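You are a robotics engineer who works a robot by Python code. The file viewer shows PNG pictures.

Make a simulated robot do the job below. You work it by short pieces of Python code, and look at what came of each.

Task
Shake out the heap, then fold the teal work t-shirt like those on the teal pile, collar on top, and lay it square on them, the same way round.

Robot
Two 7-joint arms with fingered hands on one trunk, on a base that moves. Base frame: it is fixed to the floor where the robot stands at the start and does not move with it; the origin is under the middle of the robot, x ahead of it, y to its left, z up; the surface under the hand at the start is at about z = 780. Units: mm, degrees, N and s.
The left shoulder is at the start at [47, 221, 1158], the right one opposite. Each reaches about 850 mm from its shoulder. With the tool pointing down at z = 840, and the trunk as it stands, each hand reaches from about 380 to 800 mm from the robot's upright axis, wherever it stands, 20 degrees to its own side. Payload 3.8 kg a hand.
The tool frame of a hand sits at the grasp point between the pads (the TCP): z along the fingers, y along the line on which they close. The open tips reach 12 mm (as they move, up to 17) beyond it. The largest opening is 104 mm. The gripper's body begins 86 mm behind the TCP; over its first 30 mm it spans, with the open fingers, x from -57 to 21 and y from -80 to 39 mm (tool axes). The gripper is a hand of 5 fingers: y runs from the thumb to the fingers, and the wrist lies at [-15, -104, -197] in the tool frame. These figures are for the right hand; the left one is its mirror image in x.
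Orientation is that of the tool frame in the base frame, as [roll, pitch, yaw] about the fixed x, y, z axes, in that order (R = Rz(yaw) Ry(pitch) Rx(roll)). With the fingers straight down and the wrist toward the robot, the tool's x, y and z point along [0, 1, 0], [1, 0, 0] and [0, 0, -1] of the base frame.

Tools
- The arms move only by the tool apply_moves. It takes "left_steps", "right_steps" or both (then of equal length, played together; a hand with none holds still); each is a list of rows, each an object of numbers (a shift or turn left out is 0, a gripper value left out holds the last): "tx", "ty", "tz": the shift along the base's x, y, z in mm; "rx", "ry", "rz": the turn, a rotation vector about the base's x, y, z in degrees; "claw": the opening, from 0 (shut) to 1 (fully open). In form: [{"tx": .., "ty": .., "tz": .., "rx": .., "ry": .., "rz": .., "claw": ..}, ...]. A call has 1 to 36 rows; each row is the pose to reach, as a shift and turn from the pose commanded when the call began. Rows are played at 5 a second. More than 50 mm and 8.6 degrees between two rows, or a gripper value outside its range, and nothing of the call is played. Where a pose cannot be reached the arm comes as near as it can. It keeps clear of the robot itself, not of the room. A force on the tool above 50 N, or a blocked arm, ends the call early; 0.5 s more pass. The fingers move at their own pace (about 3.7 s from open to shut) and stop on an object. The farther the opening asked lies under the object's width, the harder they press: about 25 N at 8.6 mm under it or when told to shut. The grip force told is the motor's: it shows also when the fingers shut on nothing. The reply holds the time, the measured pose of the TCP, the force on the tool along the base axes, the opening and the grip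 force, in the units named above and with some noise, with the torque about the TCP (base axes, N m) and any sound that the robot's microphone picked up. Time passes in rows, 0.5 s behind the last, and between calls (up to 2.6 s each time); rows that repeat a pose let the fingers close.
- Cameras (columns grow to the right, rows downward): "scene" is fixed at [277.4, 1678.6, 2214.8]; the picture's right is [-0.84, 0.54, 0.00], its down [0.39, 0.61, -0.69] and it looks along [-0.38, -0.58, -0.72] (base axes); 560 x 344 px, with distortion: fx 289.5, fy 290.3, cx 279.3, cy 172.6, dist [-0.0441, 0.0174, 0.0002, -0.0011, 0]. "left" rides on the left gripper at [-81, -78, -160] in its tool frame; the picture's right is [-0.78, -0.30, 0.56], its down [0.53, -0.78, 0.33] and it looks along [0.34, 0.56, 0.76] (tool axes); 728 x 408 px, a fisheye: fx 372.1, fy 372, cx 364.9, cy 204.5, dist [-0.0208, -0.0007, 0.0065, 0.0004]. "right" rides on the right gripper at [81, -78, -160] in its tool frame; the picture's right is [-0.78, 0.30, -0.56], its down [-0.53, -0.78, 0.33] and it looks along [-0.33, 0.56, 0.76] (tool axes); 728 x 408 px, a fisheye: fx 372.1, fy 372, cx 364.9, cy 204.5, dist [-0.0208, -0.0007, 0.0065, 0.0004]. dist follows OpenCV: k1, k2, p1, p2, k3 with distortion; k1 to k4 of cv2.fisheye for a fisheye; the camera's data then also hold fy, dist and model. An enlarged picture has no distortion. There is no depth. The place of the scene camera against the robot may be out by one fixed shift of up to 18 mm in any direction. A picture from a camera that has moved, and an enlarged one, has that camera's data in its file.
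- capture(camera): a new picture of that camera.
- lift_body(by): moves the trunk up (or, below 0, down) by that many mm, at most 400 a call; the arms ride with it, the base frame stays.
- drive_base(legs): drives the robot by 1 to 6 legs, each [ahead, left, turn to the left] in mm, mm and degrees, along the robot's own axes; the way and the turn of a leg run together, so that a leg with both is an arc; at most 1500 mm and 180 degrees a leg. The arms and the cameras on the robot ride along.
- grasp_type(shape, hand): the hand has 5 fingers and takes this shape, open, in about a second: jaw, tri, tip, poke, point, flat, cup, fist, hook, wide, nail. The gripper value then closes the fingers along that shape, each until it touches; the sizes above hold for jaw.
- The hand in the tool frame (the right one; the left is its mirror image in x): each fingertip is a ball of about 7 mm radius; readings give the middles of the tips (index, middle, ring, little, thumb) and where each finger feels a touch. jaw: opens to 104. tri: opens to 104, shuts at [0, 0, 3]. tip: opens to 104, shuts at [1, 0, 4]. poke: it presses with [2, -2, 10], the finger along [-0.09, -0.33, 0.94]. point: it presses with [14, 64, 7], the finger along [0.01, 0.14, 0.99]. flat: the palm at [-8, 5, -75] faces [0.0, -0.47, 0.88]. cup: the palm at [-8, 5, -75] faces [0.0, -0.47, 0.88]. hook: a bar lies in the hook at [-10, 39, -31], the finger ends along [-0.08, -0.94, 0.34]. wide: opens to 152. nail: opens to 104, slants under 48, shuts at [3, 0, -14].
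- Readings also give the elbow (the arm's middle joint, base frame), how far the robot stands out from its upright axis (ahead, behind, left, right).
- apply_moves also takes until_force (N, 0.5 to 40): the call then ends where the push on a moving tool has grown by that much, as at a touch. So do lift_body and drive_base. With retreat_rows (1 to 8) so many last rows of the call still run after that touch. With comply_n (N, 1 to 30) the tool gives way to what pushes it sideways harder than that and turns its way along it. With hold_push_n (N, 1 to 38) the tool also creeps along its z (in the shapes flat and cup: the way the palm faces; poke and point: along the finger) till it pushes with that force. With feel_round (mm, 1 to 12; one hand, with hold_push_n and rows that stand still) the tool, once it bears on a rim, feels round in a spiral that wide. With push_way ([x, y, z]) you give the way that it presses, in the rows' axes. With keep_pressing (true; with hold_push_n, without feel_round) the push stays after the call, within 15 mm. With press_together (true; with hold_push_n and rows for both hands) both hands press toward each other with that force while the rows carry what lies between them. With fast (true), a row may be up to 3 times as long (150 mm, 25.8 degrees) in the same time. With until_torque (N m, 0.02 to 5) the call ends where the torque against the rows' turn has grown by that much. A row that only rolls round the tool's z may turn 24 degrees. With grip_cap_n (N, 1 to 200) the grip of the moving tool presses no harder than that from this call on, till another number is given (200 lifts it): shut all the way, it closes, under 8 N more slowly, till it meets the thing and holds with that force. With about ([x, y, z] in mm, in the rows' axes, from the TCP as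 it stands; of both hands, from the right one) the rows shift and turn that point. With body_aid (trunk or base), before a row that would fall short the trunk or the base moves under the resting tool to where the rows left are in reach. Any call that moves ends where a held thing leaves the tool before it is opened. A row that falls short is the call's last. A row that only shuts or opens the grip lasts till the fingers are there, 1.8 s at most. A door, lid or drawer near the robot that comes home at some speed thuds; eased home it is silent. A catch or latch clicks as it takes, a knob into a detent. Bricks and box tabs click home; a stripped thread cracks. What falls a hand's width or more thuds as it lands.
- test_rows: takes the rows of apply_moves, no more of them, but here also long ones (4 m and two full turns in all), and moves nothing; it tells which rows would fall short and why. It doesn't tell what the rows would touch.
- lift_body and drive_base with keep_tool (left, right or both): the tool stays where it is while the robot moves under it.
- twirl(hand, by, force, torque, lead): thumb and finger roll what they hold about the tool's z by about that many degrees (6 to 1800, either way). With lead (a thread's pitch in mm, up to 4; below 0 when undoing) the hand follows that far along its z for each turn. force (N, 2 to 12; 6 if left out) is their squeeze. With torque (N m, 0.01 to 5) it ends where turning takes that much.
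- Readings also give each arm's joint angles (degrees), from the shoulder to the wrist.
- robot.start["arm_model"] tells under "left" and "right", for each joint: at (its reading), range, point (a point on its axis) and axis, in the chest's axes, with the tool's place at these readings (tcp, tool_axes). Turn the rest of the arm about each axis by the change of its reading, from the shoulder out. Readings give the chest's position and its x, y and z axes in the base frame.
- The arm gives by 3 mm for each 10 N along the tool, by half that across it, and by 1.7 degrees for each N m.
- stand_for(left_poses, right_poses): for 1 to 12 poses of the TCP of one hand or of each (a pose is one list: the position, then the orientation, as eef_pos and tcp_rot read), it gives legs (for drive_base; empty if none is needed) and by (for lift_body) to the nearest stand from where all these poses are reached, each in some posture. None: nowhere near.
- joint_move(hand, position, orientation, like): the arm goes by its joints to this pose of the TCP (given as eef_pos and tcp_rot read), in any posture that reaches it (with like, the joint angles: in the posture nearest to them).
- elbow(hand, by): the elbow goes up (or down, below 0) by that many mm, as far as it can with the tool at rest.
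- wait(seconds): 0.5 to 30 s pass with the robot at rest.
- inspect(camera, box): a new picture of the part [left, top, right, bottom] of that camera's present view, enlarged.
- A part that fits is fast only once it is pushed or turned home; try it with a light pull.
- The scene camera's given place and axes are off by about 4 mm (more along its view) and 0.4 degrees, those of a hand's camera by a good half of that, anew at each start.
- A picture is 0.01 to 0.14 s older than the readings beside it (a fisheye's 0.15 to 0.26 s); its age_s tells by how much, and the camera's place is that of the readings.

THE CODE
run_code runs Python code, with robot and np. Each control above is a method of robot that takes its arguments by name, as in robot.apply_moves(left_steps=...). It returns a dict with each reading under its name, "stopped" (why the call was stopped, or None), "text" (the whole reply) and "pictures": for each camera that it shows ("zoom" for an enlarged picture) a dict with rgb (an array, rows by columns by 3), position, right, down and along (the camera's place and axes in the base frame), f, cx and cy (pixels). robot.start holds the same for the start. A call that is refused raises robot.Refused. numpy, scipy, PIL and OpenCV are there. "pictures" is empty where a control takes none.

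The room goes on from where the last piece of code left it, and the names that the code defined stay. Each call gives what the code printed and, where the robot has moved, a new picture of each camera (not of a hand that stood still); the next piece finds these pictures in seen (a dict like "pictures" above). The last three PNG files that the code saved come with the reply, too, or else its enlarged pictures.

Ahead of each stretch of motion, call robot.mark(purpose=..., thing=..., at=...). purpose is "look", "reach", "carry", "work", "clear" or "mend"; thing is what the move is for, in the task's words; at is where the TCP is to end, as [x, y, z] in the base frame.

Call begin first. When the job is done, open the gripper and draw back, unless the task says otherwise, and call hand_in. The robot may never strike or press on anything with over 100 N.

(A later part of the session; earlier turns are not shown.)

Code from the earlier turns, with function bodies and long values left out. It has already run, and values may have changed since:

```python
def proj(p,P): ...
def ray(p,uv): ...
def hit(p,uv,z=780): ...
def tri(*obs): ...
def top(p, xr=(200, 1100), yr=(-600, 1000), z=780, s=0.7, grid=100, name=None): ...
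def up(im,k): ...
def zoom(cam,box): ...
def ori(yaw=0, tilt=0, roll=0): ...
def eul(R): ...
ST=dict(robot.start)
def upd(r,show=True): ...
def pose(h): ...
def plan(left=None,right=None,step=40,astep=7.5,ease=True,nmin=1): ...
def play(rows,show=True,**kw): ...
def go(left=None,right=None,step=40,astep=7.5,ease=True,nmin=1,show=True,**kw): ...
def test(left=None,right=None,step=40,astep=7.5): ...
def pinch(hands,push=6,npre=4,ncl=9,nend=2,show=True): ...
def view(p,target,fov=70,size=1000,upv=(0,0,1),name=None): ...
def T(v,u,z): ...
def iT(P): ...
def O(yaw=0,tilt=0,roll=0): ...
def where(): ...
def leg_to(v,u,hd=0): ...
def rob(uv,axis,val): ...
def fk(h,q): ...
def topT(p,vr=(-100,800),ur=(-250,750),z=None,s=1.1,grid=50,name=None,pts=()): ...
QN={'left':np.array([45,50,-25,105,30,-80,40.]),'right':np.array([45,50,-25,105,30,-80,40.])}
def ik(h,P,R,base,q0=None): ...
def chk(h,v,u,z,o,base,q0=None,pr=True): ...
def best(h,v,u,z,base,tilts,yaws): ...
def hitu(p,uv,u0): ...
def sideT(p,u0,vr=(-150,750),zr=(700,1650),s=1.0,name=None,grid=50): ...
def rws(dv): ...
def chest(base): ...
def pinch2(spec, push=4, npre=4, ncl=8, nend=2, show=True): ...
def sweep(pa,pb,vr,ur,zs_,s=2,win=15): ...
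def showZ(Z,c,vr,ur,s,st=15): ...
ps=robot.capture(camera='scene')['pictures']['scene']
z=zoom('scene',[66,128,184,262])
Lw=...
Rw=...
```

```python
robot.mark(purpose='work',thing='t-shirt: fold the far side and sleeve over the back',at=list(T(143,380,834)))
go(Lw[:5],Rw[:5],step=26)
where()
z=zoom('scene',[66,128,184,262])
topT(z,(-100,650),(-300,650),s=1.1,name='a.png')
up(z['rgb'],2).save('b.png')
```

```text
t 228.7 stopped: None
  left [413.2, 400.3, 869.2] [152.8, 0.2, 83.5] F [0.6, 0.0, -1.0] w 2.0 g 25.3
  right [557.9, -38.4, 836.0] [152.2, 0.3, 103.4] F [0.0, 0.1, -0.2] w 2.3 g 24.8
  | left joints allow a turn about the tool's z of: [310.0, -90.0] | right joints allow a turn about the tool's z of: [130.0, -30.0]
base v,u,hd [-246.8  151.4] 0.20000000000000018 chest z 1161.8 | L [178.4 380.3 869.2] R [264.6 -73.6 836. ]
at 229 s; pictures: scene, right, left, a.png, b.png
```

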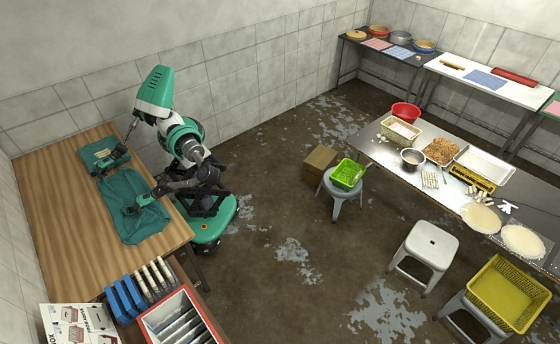

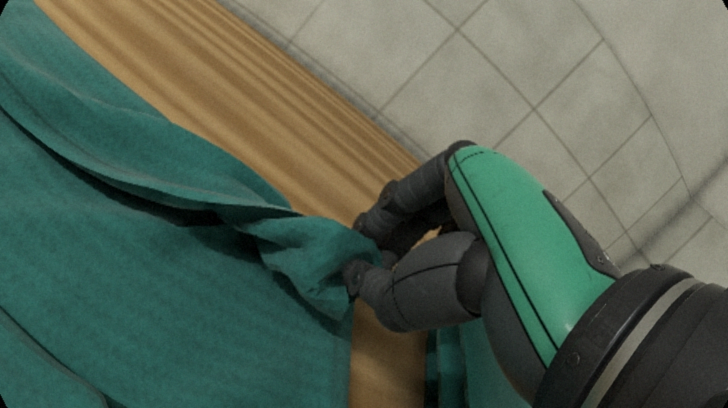

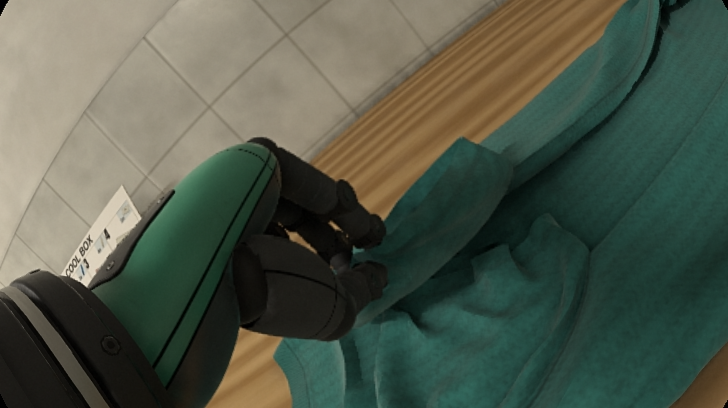

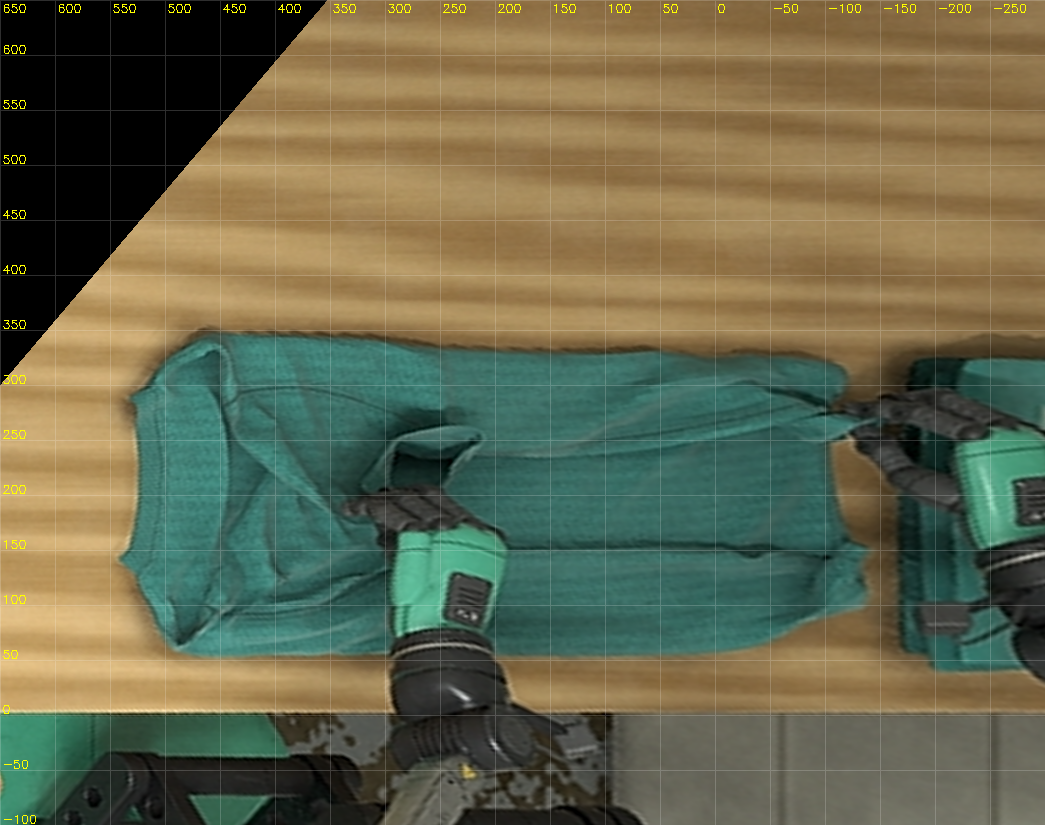

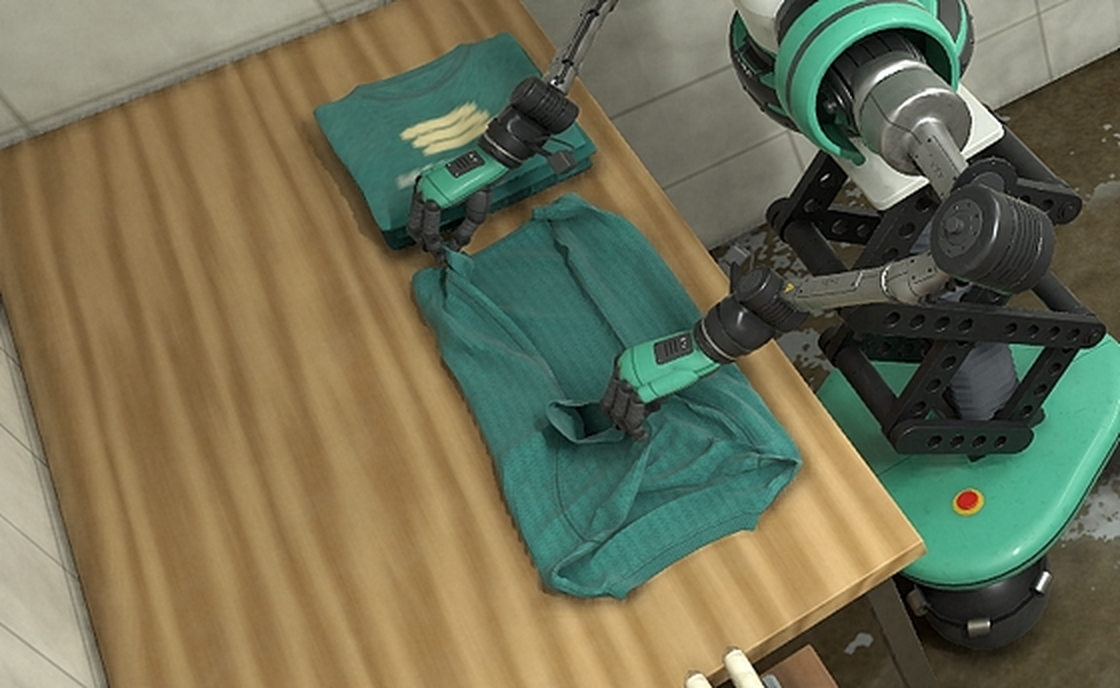

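```python
Lw=[(T(152,381,848),O(-16,32),None),(T(136,381,828),O(-18,36),None)]
Rw=[(T(255,-76,826),O(6,33),None),(T(247,-78,814),O(5,38),None)]
r=test(Lw,Rw,step=16)
if 'every row is in reach' in r['text']:
    go(Lw,Rw,step=16)
    where()
    z=zoom('scene',[66,128,184,262])
    topT(z,(-100,650),(-300,650),s=1.1,name='a.png')
    up(z['rgb'],2).save('b.png')
```

```text
6 rows: every row is in reach
left fingertips at the last pose, as now bent (base frame): [[379.0, 385.0, 830.0], [381.0, 406.0, 830.0], [379.0, 422.0, 830.0], [376.0, 437.0, 841.0], [371.0, 394.0, 828.0]]
right fingertips at the last pose, as now bent (base frame): [[551.0, -37.0, 817.0], [551.0, -54.0, 816.0], [549.0, -72.0, 815.0], [547.0, -88.0, 826.0], [540.0, -44.0, 813.0]]
t 230.6 stopped: None
  left [370.6, 395.0, 828.6] [144.3, -0.2, 79.6] F [0.4, -0.3, -0.8] w 2.0 g 25.1
  right [541.8, -45.2, 814.0] [141.8, -0.1, 102.9] F [0.1, 0.1, -0.1] w 2.3 g 25.3
  | left joints allow a turn about the tool's z of: [120.0, -130.0] | right joints allow a turn about the tool's z of: [150.0, -50.0]
base v,u,hd [-246.8  151.4] 0.20000000000000018 chest z 1162.2 | L [135.4 380.6 828.6] R [247.7 -78.2 814. ]
at 231 s; pictures: scene, right, left, a.png, b.png
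```

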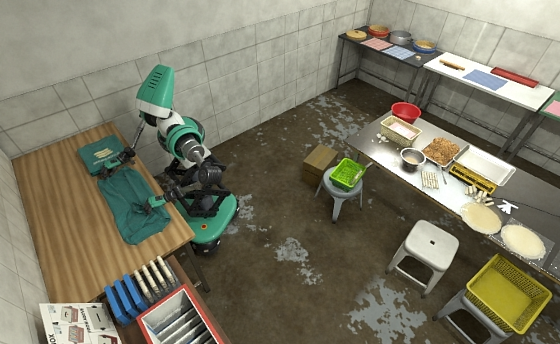

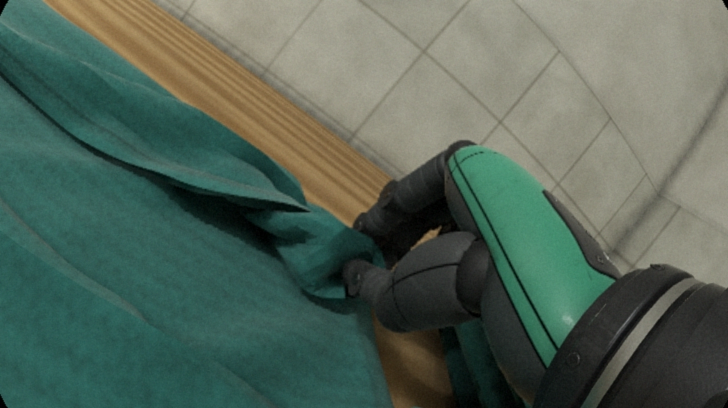

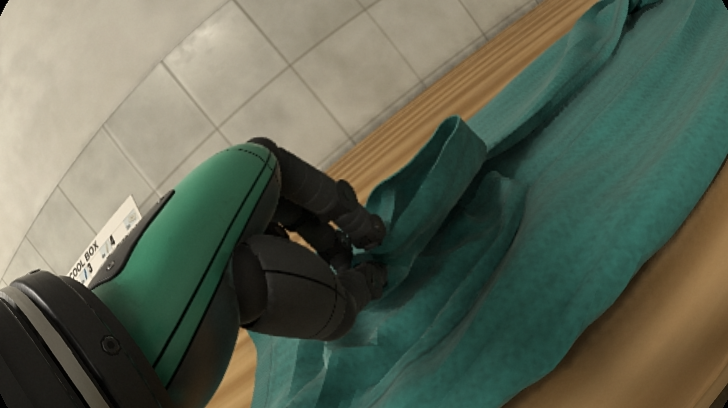

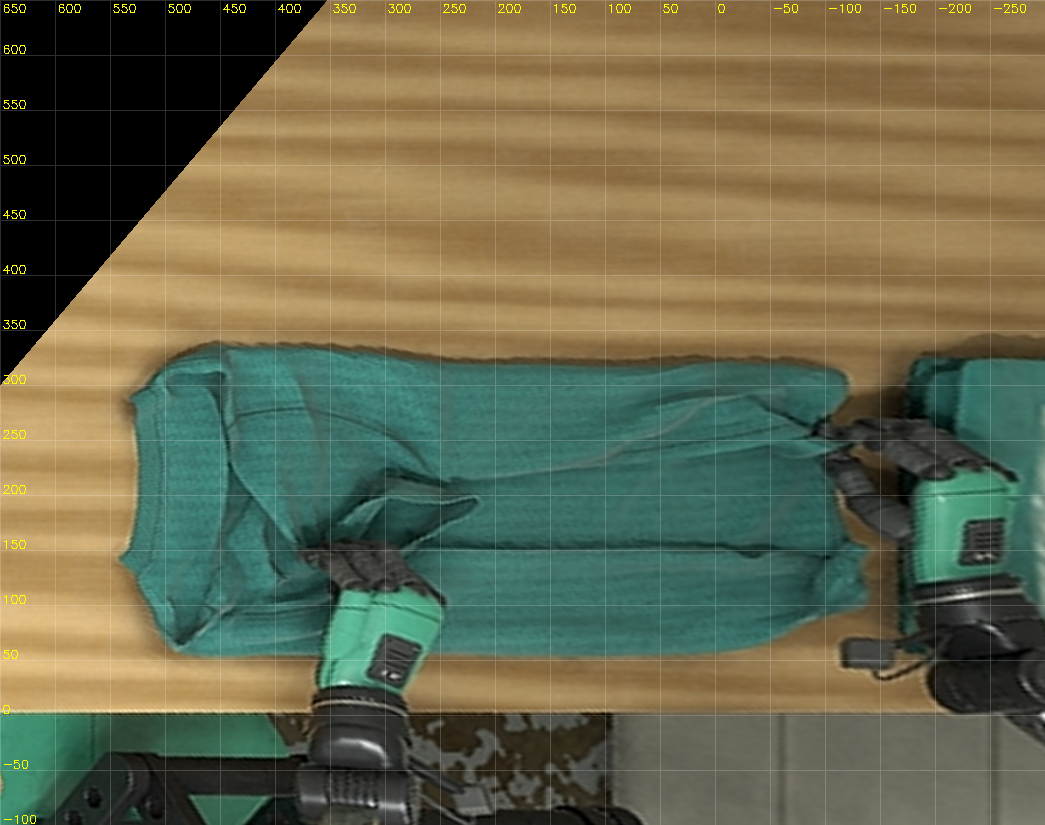

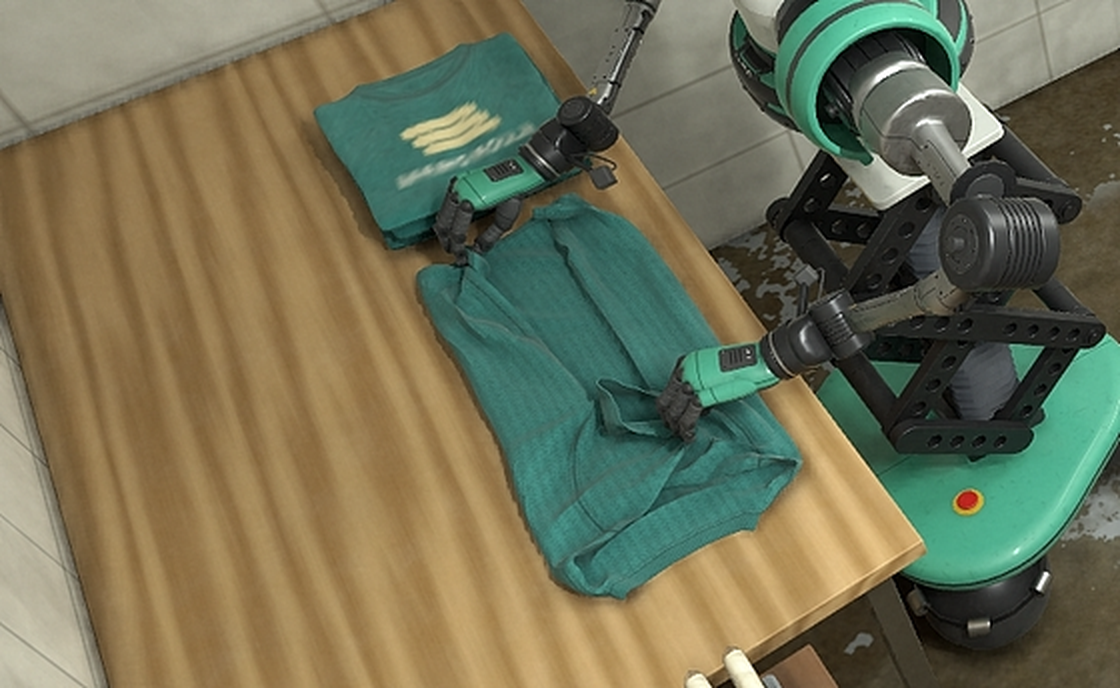

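```python
robot.mark(purpose='clear',thing='t-shirt far flap',at=list(T(130,360,915)))
Lw=[(T(133,381,832),None,.18),(T(120,380,850),O(-18,34),.32),(T(130,360,915),O(-25,20),.42)]
Rw=[(T(245,-78,818),None,.18),(T(230,-79,838),O(8,36),.32),(T(200,-90,895),O(22,18),.42)]
a=plan(Lw[:1],Rw[:1],nmin=4,ease=False)
b=plan(Lw,Rw,step=20,astep=6)
rows={k:a[k]+[x for x in b[k] if x['claw']>.19] for k in a}
print([round(x['claw'],2) for x in rows['left_steps']],[round(x['tz']) for x in rows['left_steps']])
r=robot.test_rows(**rows); print(r['text'])
if 'every row is in reach' in r['text']:
    r=play(rows); where()
    pl=robot.capture(camera='left')['pictures']['left']
    pr=robot.capture(camera='right')['pictures']['right']
    z=zoom('scene',[66,128,184,262])
    topT(z,(-100,650),(-300,650),s=1.1,name='a.png')
    up(z['rgb'],2).save('b.png')
```

```text
[0.04, 0.09, 0.14, 0.18, 0.2, 0.29, 0.34, 0.36, 0.39, 0.41, 0.42] [1, 2, 3, 3, 6, 17, 32, 47, 64, 78, 86]
left hand would fall short: row 8, 9, 10, 11 (row 8: joint 4 at its end (1 is at the shoulder); short by 18.0 mm and 4.0 degrees; the last pose is in reach with the trunk moved by 50.0 mm; with body_aid the robot looks for a place from which the rows are in reach)
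left fingertips at the last pose, as now bent (base frame): [[375.0, 363.0, 914.0], [381.0, 383.0, 915.0], [380.0, 400.0, 916.0], [382.0, 414.0, 927.0], [368.0, 373.0, 915.0]]
right fingertips at the last pose, as now bent (base frame): [[502.0, -52.0, 894.0], [507.0, -69.0, 894.0], [511.0, -86.0, 896.0], [517.0, -100.0, 908.0], [494.0, -63.0, 894.0]]
at 231 s; pictures: scene
```

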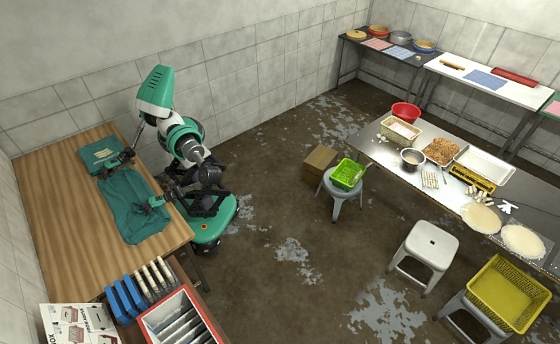

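```python
Lw=[(T(133,381,832),None,.18),(T(124,381,852),O(-19,27),.32),(T(160,370,915),O(-25,8),.42)]
a=plan(Lw[:1],Rw[:1],nmin=4,ease=False)
b=plan(Lw,Rw,step=20,astep=6)
rows={k:a[k]+[x for x in b[k] if x['claw']>.19] for k in a}
print([round(x['claw'],2) for x in rows['left_steps']],[round(x['tz']) for x in rows['left_steps']])
r=robot.test_rows(**rows); print(r['text'])
if 'every row is in reach' in r['text']:
    r=play(rows); where()
    pl=robot.capture(camera='left')['pictures']['left']
    pr=robot.capture(camera='right')['pictures']['right']
    z=zoom('scene',[66,128,184,262])
    topT(z,(-100,650),(-300,650),s=1.1,name='a.png')
    up(z['rgb'],2).save('b.png')
```

```text
[0.04, 0.09, 0.14, 0.18, 0.2, 0.28, 0.33, 0.36, 0.39, 0.41, 0.42] [1, 2, 3, 3, 6, 17, 32, 47, 64, 78, 86]
left hand would fall short: row 7, 8, 9, 10, 11 (row 7: joint 4 at its end (1 is at the shoulder); short by 7.0 mm and 2.0 degrees; another posture of the arm reaches the last pose; with body_aid the robot looks for a place from which the rows are in reach)
left fingertips at the last pose, as now bent (base frame): [[403.0, 377.0, 912.0], [409.0, 397.0, 913.0], [408.0, 414.0, 915.0], [413.0, 427.0, 927.0], [397.0, 387.0, 915.0]]
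right fingertips at the last pose, as now bent (base frame): [[502.0, -52.0, 894.0], [507.0, -69.0, 894.0], [511.0, -86.0, 896.0], [517.0, -100.0, 908.0], [494.0, -63.0, 894.0]]
at 231 s; pictures: scene
```

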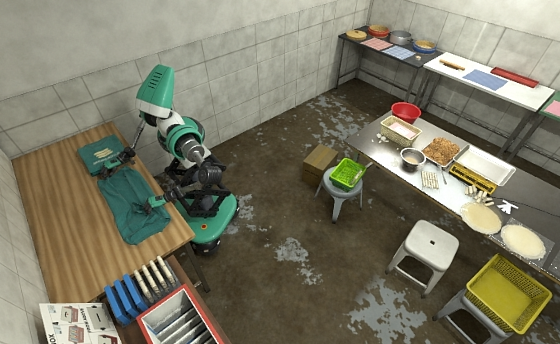

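```python
for h in('left','right'):
    print(h,[j['range'] for j in robot.start['arm_model'][h]['joints']] if 'joints' in robot.start['arm_model'][h] else robot.start['arm_model'][h])
for base in [(-247,151,0,0),(-247,151,0,80),(-262,100,-15,60)]:
    print('---',base)
    for yaw in(-45,-70,-90): chk('left',295,-90,795,(yaw,0),base)
    for yaw in(45,70,90): chk('right',115,-105,795,(yaw,0),base)
    for yaw in(-45,-70,-90): chk('left',300,485,800,(yaw,0),base)
    for yaw in(45,70,90): chk('right',105,490,800,(yaw,0),base)
```

```text
left {'at': [44.41, 60.58, -7.55, 115.99, 60.4, -96.2, 26.31], 'range': [[-66.0, 170.0], [-23.0, 147.0], [-147.0, 147.0], [2.0, 144.0], [-164.0, 164.0], [-115.0, 115.0], [-172.0, 172.0]], 'point': [[39.7, 152.0, 0.2], [39.7, 221.0, 0.2], [69.8, 297.3, -30.5], [163.4, 473.5, -84.1], [241.3, 449.7, -11.6], [365.6, 351.6, 145.4], [404.3, 351.4, 106.3]], 'axis': [[0.0, -1.0, -0.0001], [0.7142, 0.0, 0.7], [-0.3438, -0.8711, 0.3507], [0.5107, -0.4869, -0.7087], [-0.5577, 0.4397, -0.704], [-0.3168, -0.8967, -0.3092], [-0.7025, 0.0028, 0.7117]], 'slides': [False, False, False, False, False, False, False], 'tcp': [495.3, 335.9, -36.2], 'tool_axes': [[0.0015, 1.0, -0.0024], [0.9911, -0.0012, 0.1328], [0.1328, -0.0026, -0.9911]]}
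right {'at': [74.48, 26.2, -47.63, 96.92, 39.72, -98.3, 46.01], 'range': [[-66.0, 170.0], [-23.0, 147.0], [-147.0, 147.0], [2.0, 144.0], [-164.0, 164.0], [-115.0, 115.0], [-172.0, 172.0]], 'point': [[39.7, -152.2, 0.2], [39.7, -221.2, 0.2], [115.4, -259.9, -20.8], [306.8, -330.5, -53.2], [374.5, -266.4, 3.4], [460.8, -107.8, 134.3], [499.2, -107.4, 95.0]], 'axis': [[0.0, -1.0, -0.0001], [-0.2673, 0.0001, -0.9636], [0.8646, -0.4414, -0.2399], [-0.0892, -0.6048, 0.7914], [0.3867, 0.7112, 0.5871], [0.5179, -0.6942, 0.4998], [0.6992, 0.007, -0.7149]], 'slides': [False, False, False, False, False, False, False], 'tcp': [589.5, -91.3, -47.8], 'tool_axes': [[-0.0051, 1.0, 0.0047], [0.9917, 0.0045, 0.1282], [0.1282, 0.0053, -0.9917]]}
--- (-247, 151, 0, 0)
left (295, -90, 795) (-45, 0) (-247, 151, 0, 0) err 0 [ 61. -20. -59.  44.  29. -54.  11.] elbow [  23.  249. 1012.]
left (295, -90, 795) (-70, 0) (-247, 151, 0, 0) err 1 [ 78. -20. -89.  29.  91. -43. -28.] elbow [  49.  244. 1069.]
left (295, -90, 795) (-90, 0) (-247, 151, 0, 0) err 19 [ 79. -20. -90.  26. 107. -49. -57.] elbow [  50.  244. 1073.]
right (115, -105, 795) (45, 0) (-247, 151, 0, 0) err 0 [ 22.  92. -49. 129.  72. -26.  -5.] elbow [-178. -363. 1152.]
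right (115, -105, 795) (70, 0) (-247, 151, 0, 0) err 0 [-10.  62.   0. 120.  86. -63. -51.] elbow [-212. -329. 1019.]
right (115, -105, 795) (90, 0) (-247, 151, 0, 0) err 0 [  7.  66. -16. 113.  97. -70. -70.] elbow [-172. -334. 1033.]
left (300, 485, 800) (-45, 0) (-247, 151, 0, 0) err 0 [ 34.  52. -24.  83.  79. -64. -42.] elbow [-92. 593. 998.]
left (300, 485, 800) (-70, 0) (-247, 151, 0, 0) err 0 [ 44.  45. -25.  68.  85. -80. -71.] elbow [-51. 568. 999.]
left (300, 485, 800) (-90, 0) (-247, 151, 0, 0) err 0 [ 52.  36. -22.  53.  77. -96. -93.] elbow [ -10.  534. 1003.]
right (105, 490, 800) (45, 0) (-247, 151, 0, 0) err 29 [ 70. -20. -97.  69.  35. -61.  58.] elbow [  6.  57. 993.]
right (105, 490, 800) (70, 0) (-247, 151, 0, 0) err 4 [ 68. -20. -90.  64.  49. -51.  20.] elbow [  29.   57. 1026.]
right (105, 490, 800) (90, 0) (-247, 151, 0, 0) err 9 [ 70. -20. -90.  59.  71. -47. -13.] elbow [  35.   57. 1037.]
--- (-247, 151, 0, 80)
left (295, -90, 795) (-45, 0) (-247, 151, 0, 80) err 21 [ 63. -20. -90.  29.  56. -31.  15.] elbow [   8.  244. 1109.]
left (295, -90, 795) (-70, 0) (-247, 151, 0, 80) err 61 [ 64. -20. -87.  12. 120. -36. -67.] elbow [  10.  245. 1113.]
left (295, -90, 795) (-90, 0) (-247, 151, 0, 80) err 50 [ 66. -20. -90.  21. 107. -39. -65.] elbow [  14.  244. 1120.]
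right (115, -105, 795) (45, 0) (-247, 151, 0, 80) err 0 [  2.  73. -36. 114.  67. -30. -15.] elbow [-199. -345. 1139.]
right (115, -105, 795) (70, 0) (-247, 151, 0, 80) err 0 [  3.  63. -27. 105.  88. -50. -59.] elbow [-195. -326. 1098.]
right (115, -105, 795) (90, 0) (-247, 151, 0, 80) err 0 [ 10.  56. -27.  98.  91. -68. -79.] elbow [-174. -306. 1072.]
left (300, 485, 800) (-45, 0) (-247, 151, 0, 80) err 0 [ 33.  42. -28.  65.  78. -57. -53.] elbow [ -87.  558. 1058.]
left (300, 485, 800) (-70, 0) (-247, 151, 0, 80) err 0 [ 43.  29. -15.  45.  69. -80. -87.] elbow [ -35.  509. 1060.]
left (300, 485, 800) (-90, 0) (-247, 151, 0, 80) err 3 [  62.   22.  -14.   12.   59.  -86. -116.] elbow [  28.  474. 1124.]
right (105, 490, 800) (45, 0) (-247, 151, 0, 80) err 39 [ 46. -20. -85.  56.  16. -53.  44.] elbow [ -17.   57. 1073.]
right (105, 490, 800) (70, 0) (-247, 151, 0, 80) err 27 [ 50. -20. -84.  52.  41. -43.   7.] elbow [  -8.   57. 1085.]
right (105, 490, 800) (90, 0) (-247, 151, 0, 80) err 30 [ 54. -20. -87.  47.  66. -41. -25.] elbow [   1.   57. 1097.]
--- (-262, 100, -15, 60)
left (295, -90, 795) (-45, 0) (-262, 100, -15, 60) err 0 [ 48.   7. -54.  63.  29. -53.  15.] elbow [  37.  258. 1022.]
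left (295, -90, 795) (-70, 0) (-262, 100, -15, 60) err 0 [ 52.   5. -51.  53.  53. -52. -26.] elbow [  48.  250. 1037.]
left (295, -90, 795) (-90, 0) (-262, 100, -15, 60) err 0 [ 56.  -5. -33.  35.  55. -63. -62.] elbow [  48.  202. 1058.]
right (115, -105, 795) (45, 0) (-262, 100, -15, 60) err 0 [ 26.  46. -48. 107.  58. -53. -19.] elbow [-242. -335. 1024.]
right (115, -105, 795) (70, 0) (-262, 100, -15, 60) err 0 [ 31.  41. -46.  98.  75. -64. -53.] elbow [-215. -322. 1019.]
right (115, -105, 795) (90, 0) (-262, 100, -15, 60) err 0 [ 36.  35. -46.  89.  81. -78. -74.] elbow [-185. -304. 1015.]
left (300, 485, 800) (-45, 0) (-262, 100, -15, 60) err 0 [  4.  55.   4.  72.  87. -60. -58.] elbow [ -85.  531. 1055.]
left (300, 485, 800) (-70, 0) (-262, 100, -15, 60) err 0 [ 22.  54.  -7.  55.  92. -77. -87.] elbow [ -35.  511. 1064.]
left (300, 485, 800) (-90, 0) (-262, 100, -15, 60) err 0 [  40.   45.   -3.   36.   73.  -94. -110.] elbow [  17.  468. 1068.]
right (105, 490, 800) (45, 0) (-262, 100, -15, 60) err 172 [ 45. -20. -95.  59.  18. -48.  44.] elbow [-121.  -35.  996.]
right (105, 490, 800) (70, 0) (-262, 100, -15, 60) err 156 [ 50. -20. -97.  57.  44. -37.  10.] elbow [-101.  -40. 1010.]
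right (105, 490, 800) (90, 0) (-262, 100, -15, 60) err 159 [ 53. -20. -97.  54.  64. -35. -19.] elbow [ -90.  -43. 1020.]
at 231 s; pictures: none, as the robot has not moved
```

```python
Lw=[(T(133,381,832),O(-21,36),.18),(T(128,386,853),O(-33,34),.32),(T(165,372,915),O(-52,18),.42)]
Rw=[(T(245,-78,818),None,.18),(T(230,-79,838),O(10,36),.32),(T(195,-92,895),O(32,16),.42)]
a=plan(Lw[:1],Rw[:1],nmin=4,ease=False)
b=plan(Lw,Rw,step=20,astep=6)
rows={k:a[k]+[x for x in b[k] if x['claw']>.19] for k in a}
print([round(x['claw'],2) for x in rows['left_steps']],[round(x['tz']) for x in rows['left_steps']],len(rows['right_steps']))
r=robot.test_rows(**rows); print(r['text'])
if 'every row is in reach' in r['text']:
    r=play(rows); where()
    pl=robot.capture(camera='left')['pictures']['left']
    pr=robot.capture(camera='right')['pictures']['right']
    z=zoom('scene',[66,128,184,262])
    topT(z,(-100,650),(-300,650),s=1.1,name='a.png')
    up(z['rgb'],2).save('b.png')
```

```text
[0.04, 0.09, 0.14, 0.18, 0.23, 0.3, 0.33, 0.35, 0.37, 0.39, 0.41, 0.42] [1, 2, 3, 3, 10, 21, 32, 44, 56, 69, 80, 86] 12
left hand would fall short: row 10, 11, 12 (row 10: joint 7 at its end (1 is at the shoulder); short by 15.0 mm and 6.0 degrees; another posture of the arm reaches the last pose; with body_aid the robot looks for a place from which the rows are in reach)
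left fingertips at the last pose, as now bent (base frame): [[402.0, 377.0, 914.0], [417.0, 393.0, 915.0], [423.0, 409.0, 915.0], [432.0, 420.0, 927.0], [401.0, 390.0, 915.0]]
right fingertips at the last pose, as now bent (base frame): [[496.0, -54.0, 894.0], [503.0, -70.0, 894.0], [510.0, -86.0, 896.0], [519.0, -98.0, 908.0], [489.0, -66.0, 894.0]]
at 231 s; pictures: scene
```

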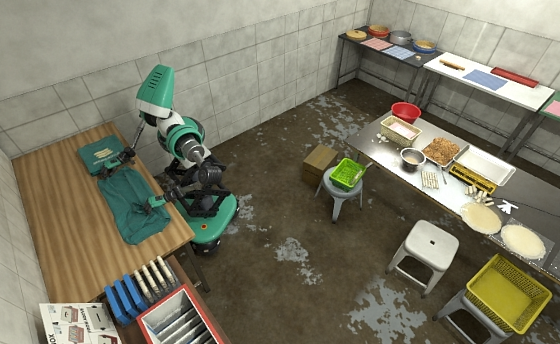

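```python
for h in('left','right'): print(h,ST[h+'_joint angles'],iT(ST[h+'_elbow']))
print(QN)
```

```text
left [0.8, 92.8, -50.5, 136.5, -62.3, -43.7, 126.9] [-182.9  663.4 1145.9]
right [0.7, 60.7, -32.4, 121.8, -39.1, -38.0, 92.2] [-193.3 -318.7  998.9]
{'left': array([ 45.,  50., -25., 105.,  30., -80.,  40.]), 'right': array([ 45.,  50., -25., 105.,  30., -80.,  40.])}
at 231 s; pictures: none, as the robot has not moved
```

```python
done=False
for (y1,t1,u1,y2,t2,v2) in [(-28,33,388,-30,14,205),(-30,34,392,-32,15,215),(-33,34,390,-35,14,220),(-26,32,398,-28,12,215)]:
    Lw=[(T(133,381,832),O(-20,36),.18),(T(130,u1,857),O(y1,t1),.32),(T(v2,378,918),O(y2,t2),.42)]
    a=plan(Lw[:1],Rw[:1],nmin=4,ease=False)
    b=plan(Lw,Rw,step=22,astep=6)
    rows={k:a[k]+[x for x in b[k] if x['claw']>.19] for k in a}
    r=robot.test_rows(**rows); print((y1,t1,u1,y2,t2,v2),r['text'].split('\n')[0])
    if 'every row is in reach' in r['text']: done=True; break
if done:
    print([(round(x['claw'],2),round(x['tx']),round(x['tz'])) for x in rows['left_steps']])
    r=play(rows); where()
    pl=robot.capture(camera='left')['pictures']['left']
    pr=robot.capture(camera='right')['pictures']['right']
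    z=zoom('scene',[66,128,184,262])
    topT(z,(-100,650),(-300,650),s=1.1,name='a.png')
    up(z['rgb'],2).save('b.png')
```

```text
(-28, 33, 388, -30, 14, 205) every row is in reach
[(0.04, -1, 1), (0.09, -1, 2), (0.14, -2, 3), (0.18, -2, 3), (0.26, -5, 17), (0.33, -6, 32), (0.34, -2, 45), (0.36, 7, 57), (0.38, 21, 68), (0.4, 39, 78), (0.41, 58, 86), (0.42, 69, 89)]
t 233.6 stopped: None
  left [440.6, 401.2, 917.4] [165.6, 0.2, 67.6] F [0.5, 0.5, -1.2] w 44.1 g 0.1
  right [490.7, -65.4, 894.9] [164.1, -0.1, 129.2] F [0.0, 0.1, -0.1] w 42.9 g 0.1
  | left joints allow a turn about the tool's z of: [360.0, -130.0] | right joints allow a turn about the tool's z of: [140.0, -310.0]
base v,u,hd [-246.8  151.4] 0.20000000000000018 chest z 1162.1 | L [205.6 377.6 917.4] R [194.4 -91.6 894.9]
at 234 s; pictures: scene, right, left, a.png, b.png
```

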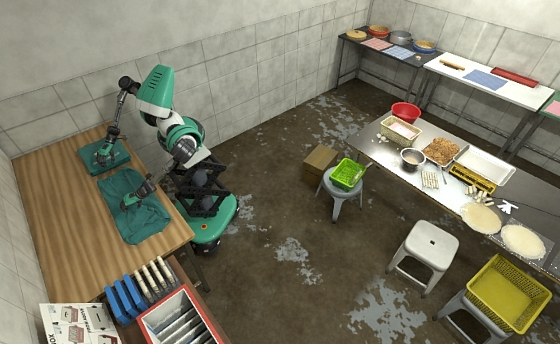

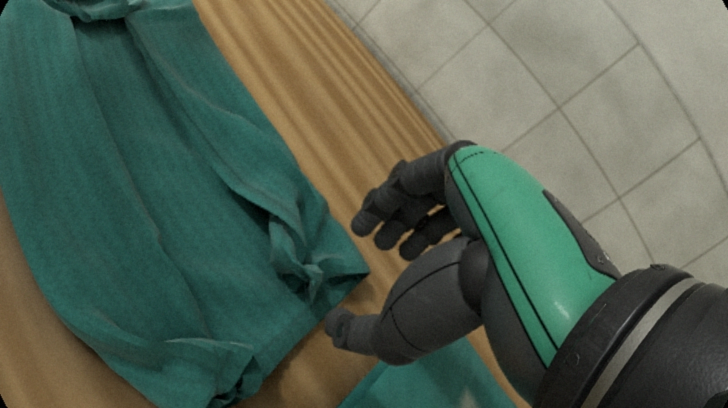

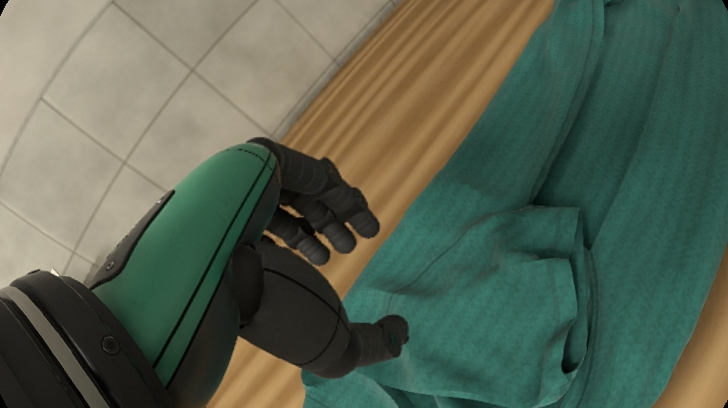

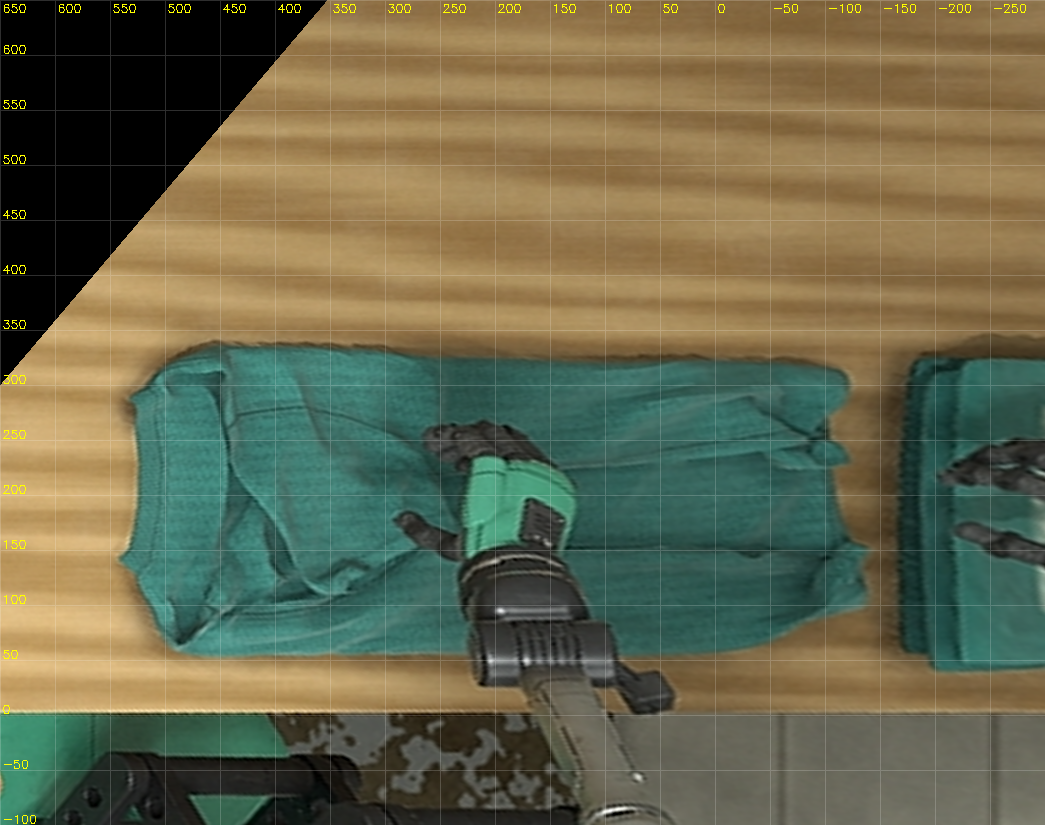

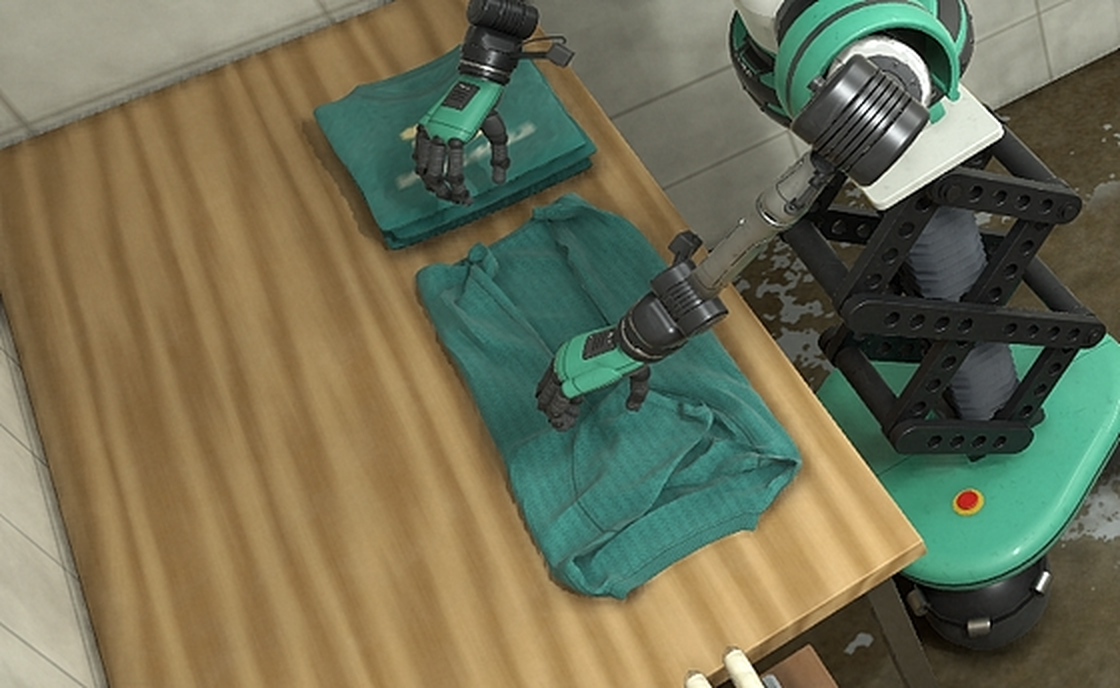

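```python
z1=zoom('scene',[105,205,165,250]); up(z1['rgb'],2).save('a.png')
z2=zoom('right',[130,220,400,408]); up(z2['rgb'],1).save('b.png')
topT([pr],(0,400),(-220,200),z=795,s=2.4,grid=25,name='c.png')
for h in('left','right'): print(h,ST[h+'_joint angles'],iT(ST[h+'_elbow']))
print(iT(ps['position']))
```

```text
left [-13.7, 128.5, -6.5, 132.0, -22.3, -11.5, 132.1] [-109.5  601.5 1314. ]
right [-5.8, 108.6, -13.9, 131.4, 25.5, -10.0, 66.6] [-151.8 -350.2 1235. ]
[ 210.5 1665.3 2214.8]
at 234 s; pictures: a.png, b.png, c.png
```

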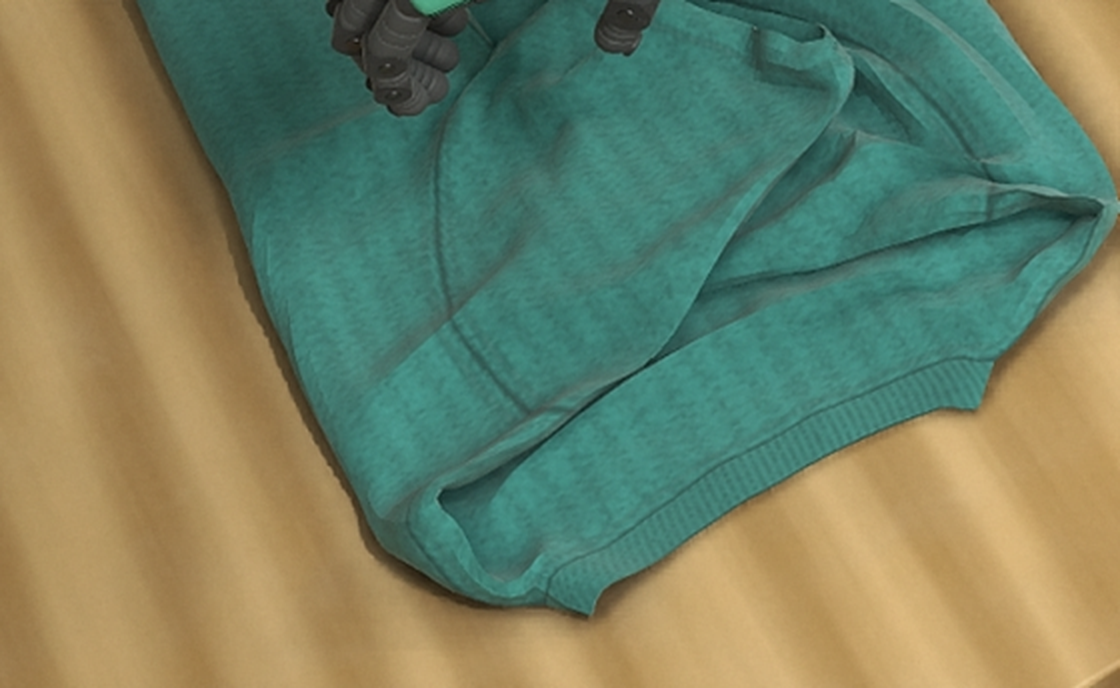

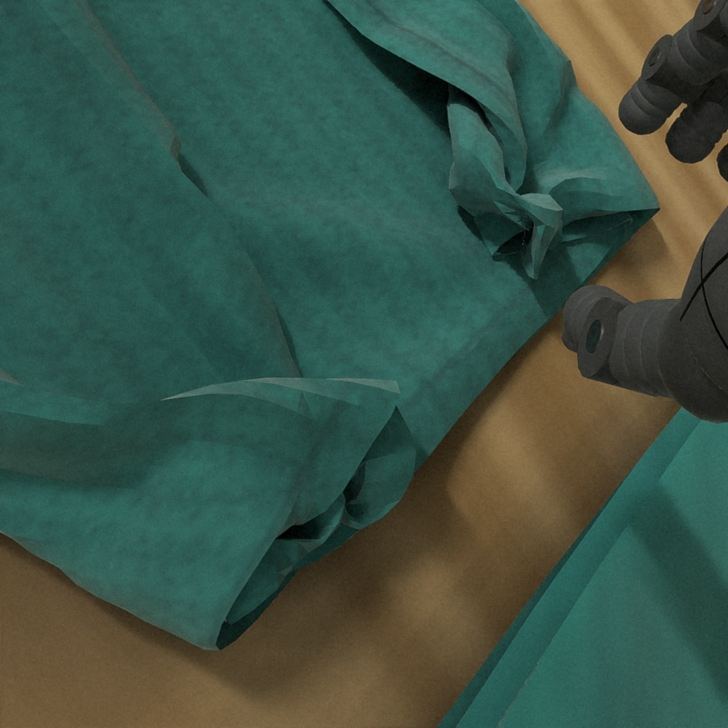

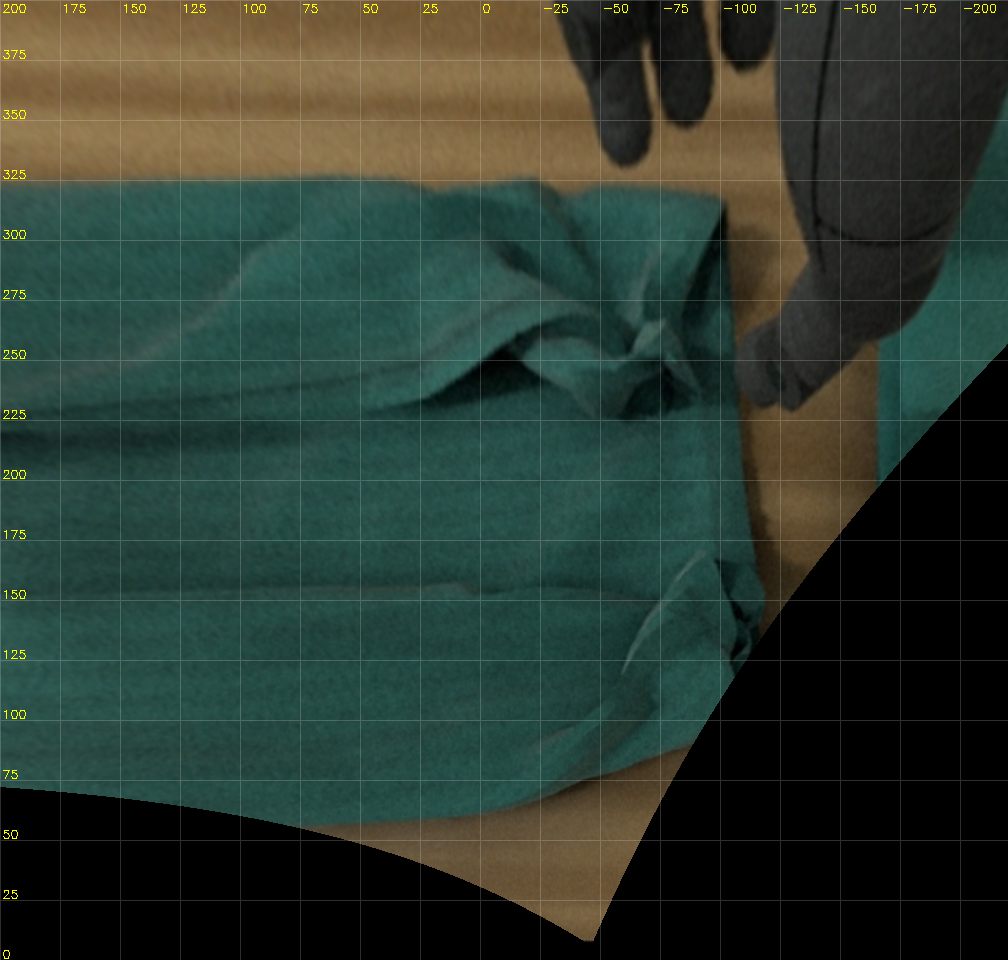

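```python
prA=pr; z2A=z2
Lw=[(T(275,200,915),O(-42,4),.45),(T(297,-75,862),O(-66,0),.48)]
Rw=[(T(160,-98,885),O(58,4),.42),(T(122,-102,862),O(80,0),.42)]
r=test(Lw,Rw,step=42)
```

```text
13 rows: left hand would fall short: row 7, 8, 9, 10, 11, 12, 13 (row 7: joint 1, 2 at its end (1 is at the shoulder); short by 14.0 mm and 1.0 degrees; another posture of the arm reaches the last pose; with body_aid the robot looks for a place from which the rows are in reach)
left fingertips at the last pose, as now bent (base frame): [[600.0, -63.0, 858.0], [615.0, -54.0, 858.0], [629.0, -45.0, 862.0], [643.0, -39.0, 874.0], [574.0, -9.0, 859.0]]
right fingertips at the last pose, as now bent (base frame): [[415.0, -57.0, 858.0], [432.0, -57.0, 858.0], [449.0, -57.0, 862.0], [464.0, -57.0, 874.0], [420.0, -116.0, 859.0]]
at 234 s; pictures: scene
```

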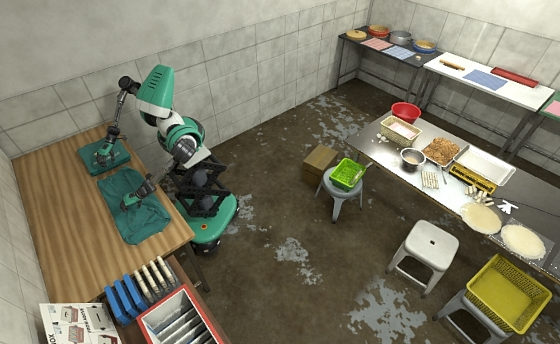

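```python
base=(-246.8,151.4,0.2,0)
e,qL=chk('left',297,-72,872,(-64,0),base)
e,qL2=chk('left',297,-85,795,(-64,0),base,qL)
c,A=chest(base)
q0=np.array(ST['left_joint angles'])
for s in np.linspace(0,1,9):
    t,Rr,pts,axs=fk('left',q0+(qL-q0)*s); print(round(s,2),iT(c+A@t),np.round((A@Rr)[:,2],2),'elbow',iT(c+A@pts[3]))
```

```text
left (297, -72, 872) (-64, 0) (-246.8, 151.4, 0.2, 0) err 0 [ 67. -15. -54.  51.  48. -64. -13.] elbow [  47.  274. 1035.]
left (297, -85, 795) (-64, 0) (-246.8, 151.4, 0.2, 0) err 0 [ 67. -20. -62.  35.  55. -51. -19.] elbow [  36.  249. 1036.]
0.0 [204.8 380.1 918. ] [ 0.2 -0.1 -1. ] elbow [-109.5  603.5 1314.2]
0.12 [288.1 483.8 962.2] [ 0.5  0.  -0.9] elbow [-154.9  648.4 1246.8]
0.25 [324.8 575.7 953.1] [ 0.6  0.1 -0.8] elbow [-173.6  664.8 1161. ]
0.38 [345.4 608.3 892.4] [ 0.5  0.2 -0.8] elbow [-160.7  651.1 1073.9]
0.5 [370.5 557.1 815.2] [ 0.4  0.1 -0.9] elbow [-119.9  608.6 1002.9]
0.62 [397.  429.3 764.4] [ 0.2 -0.  -1. ] elbow [-62.7 542.  961.6]
0.75 [404.1 256.6 763.3] [ 0.1 -0.1 -1. ] elbow [ -5.2 458.1 956. ]
0.88 [372.4  78.9 807.1] [-0.  -0.1 -1. ] elbow [ 35.8 365.5 983.8]
1.0 [296.8 -71.8 872. ] [ 0. -0. -1.] elbow [  46.9  273.8 1034.6]
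at 234 s; pictures: none, as the robot has not moved
```

```python
def tq(Lw,Rw,step=42):
    rows=plan(Lw,Rw,step); r=robot.test_rows(**rows); t=r['text'].split('\n'); t=[x for x in t if 'fingertips' not in x]; print(len(next(iter(rows.values()))),t); return 'every row is in reach' in r['text']
Rw=[(T(160,-98,885),O(58,4),.42),(T(122,-102,862),O(80,0),.42)]
for (v,u,z,y,t) in [(340,300,910,-25,-5),(330,330,900,-10,-10),(380,280,900,-30,0),(300,280,915,-10,-15),(320,250,900,-50,-15)]:
    Lw=[(T(v,u,z),O(y,t),.45),(T(297,-75,862),O(-62,0),.48)]
    print((v,u,z,y,t)); tq(Lw,Rw)
```

```text
(340, 300, 910, -25, -5)
16 ['left hand would fall short: row 9, 10, 11, 12, 13, 14, 15, 16 (row 9: joint 1, 2 at its end (1 is at the shoulder); short by 22.0 mm and 2.0 degrees; another posture of the arm reaches the last pose; with body_aid the robot looks for a place from which the rows are in reach)']
(330, 330, 900, -10, -10)
19 ['left hand would fall short: row 11, 12, 13, 14, 15, 16, 17, 18, 19 (row 11: joint 1, 2 at its end (1 is at the shoulder); short by 6.0 mm and 1.0 degrees; another posture of the arm reaches the last pose; with body_aid the robot looks for a place from which the rows are in reach)']
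(380, 280, 900, -30, 0)
17 ['left hand would fall short: row 8, 9, 10, 11, 12, 13, 14, 15, 16, 17 (row 8: joint 1, 2 at its end (1 is at the shoulder); short by 13.0 mm and 2.0 degrees; another posture of the arm reaches the last pose; with body_aid the robot looks for a place from which the rows are in reach)']
(300, 280, 915, -10, -15)
16 ['left hand would fall short: row 9, 10, 11, 12, 13, 14, 15, 16 (row 9: joint 1, 2 at its end (1 is at the shoulder); short by 34.0 mm and 6.0 degrees; another posture of the arm reaches the last pose; with body_aid the robot looks for a place from which the rows are in reach)']
(320, 250, 900, -50, -15)
15 ['left hand would fall short: row 6, 7, 8, 9, 10, 11, 12, 13, 14, 15 (row 6: joint 2, 7 at its end (1 is at the shoulder); short by 21.0 mm and 4.0 degrees; another posture of the arm reaches the last pose; with body_aid the robot looks for a place from which the rows are in reach)']
at 234 s; pictures: scene
```

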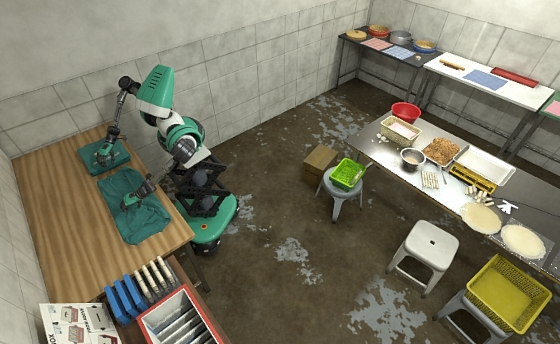

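```python
robot.mark(purpose='reach',thing='hem corners of the t-shirt',at=list(T(297,-85,797)))
upd(robot.elbow(hand='left',by=-230))
for h in('left','right'): print(h,ST[h+'_joint angles'],iT(ST[h+'_elbow']))
Lw=[(T(275,200,915),O(-42,4),.45),(T(297,-75,862),O(-64,0),.48)]
ok=tq(Lw,Rw)
```

```text
t 235.8 stopped: None
  left [440.4, 401.5, 917.8] [165.8, 0.1, 67.8] F [0.4, 0.0, -0.8] w 44.1 g 0.1
  right [490.5, -65.8, 894.9] [164.0, -0.1, 129.1] F [0.1, 0.2, 0.0] w 42.9 g 0.2
  | left hand out of reach, approached as far as the arm can: row 1
left [-4.0, 90.9, -3.3, 132.1, 59.7, -29.7, 26.9] [-170.8  662.9 1154.1]
right [-5.5, 108.6, -14.2, 131.5, 25.4, -10.0, 66.8] [-151.8 -350.4 1234. ]
13 ['every row is in reach']
at 236 s; pictures: scene
```

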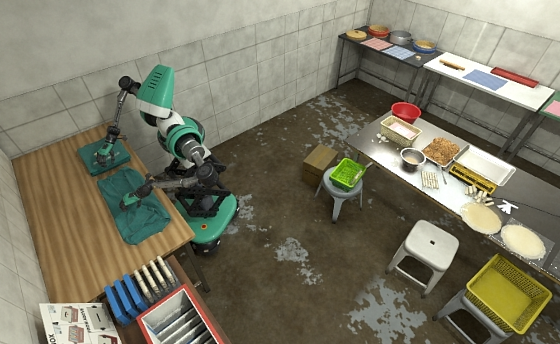

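```python
go(Lw,Rw,step=42); where()
for h in('left','right'): print(h,ST[h+'_joint angles'],iT(ST[h+'_elbow']))
pl=robot.capture(camera='left')['pictures']['left']
pr=robot.capture(camera='right')['pictures']['right']
zr=zoom('right',[160,150,430,408]); up(zr['rgb'],1).save('a.png')
zl=zoom('left',[290,150,560,408]); up(zl['rgb'],1).save('b.png')
```

```text
t 238.8 stopped: None
  left [589.8, -35.6, 862.7] [-180.0, 0.1, 33.2] F [0.7, -0.2, -0.7] w 49.5 g 0.1
  right [421.0, -85.8, 861.7] [-179.9, 0.2, 177.6] F [0.0, -0.1, -0.1] w 42.9 g 0.0
  | left joints allow a turn about the tool's z of: [20.0, -60.0] | right joints allow a turn about the tool's z of: [70.0, -240.0]
base v,u,hd [-246.8  151.4] 0.20000000000000018 chest z 1161.3 | L [296.6 -74.9 862.7] R [ 122.6 -102.7  861.7]
left [73.9, -11.7, -68.1, 50.2, 61.3, -57.4, -9.8] [  60.7  284.4 1053.9]
right [-22.7, 136.2, -8.0, 120.7, 6.2, 30.0, 64.9] [ -69.7 -276.2 1321. ]
at 239 s; pictures: scene, right, left, a.png, b.png
```

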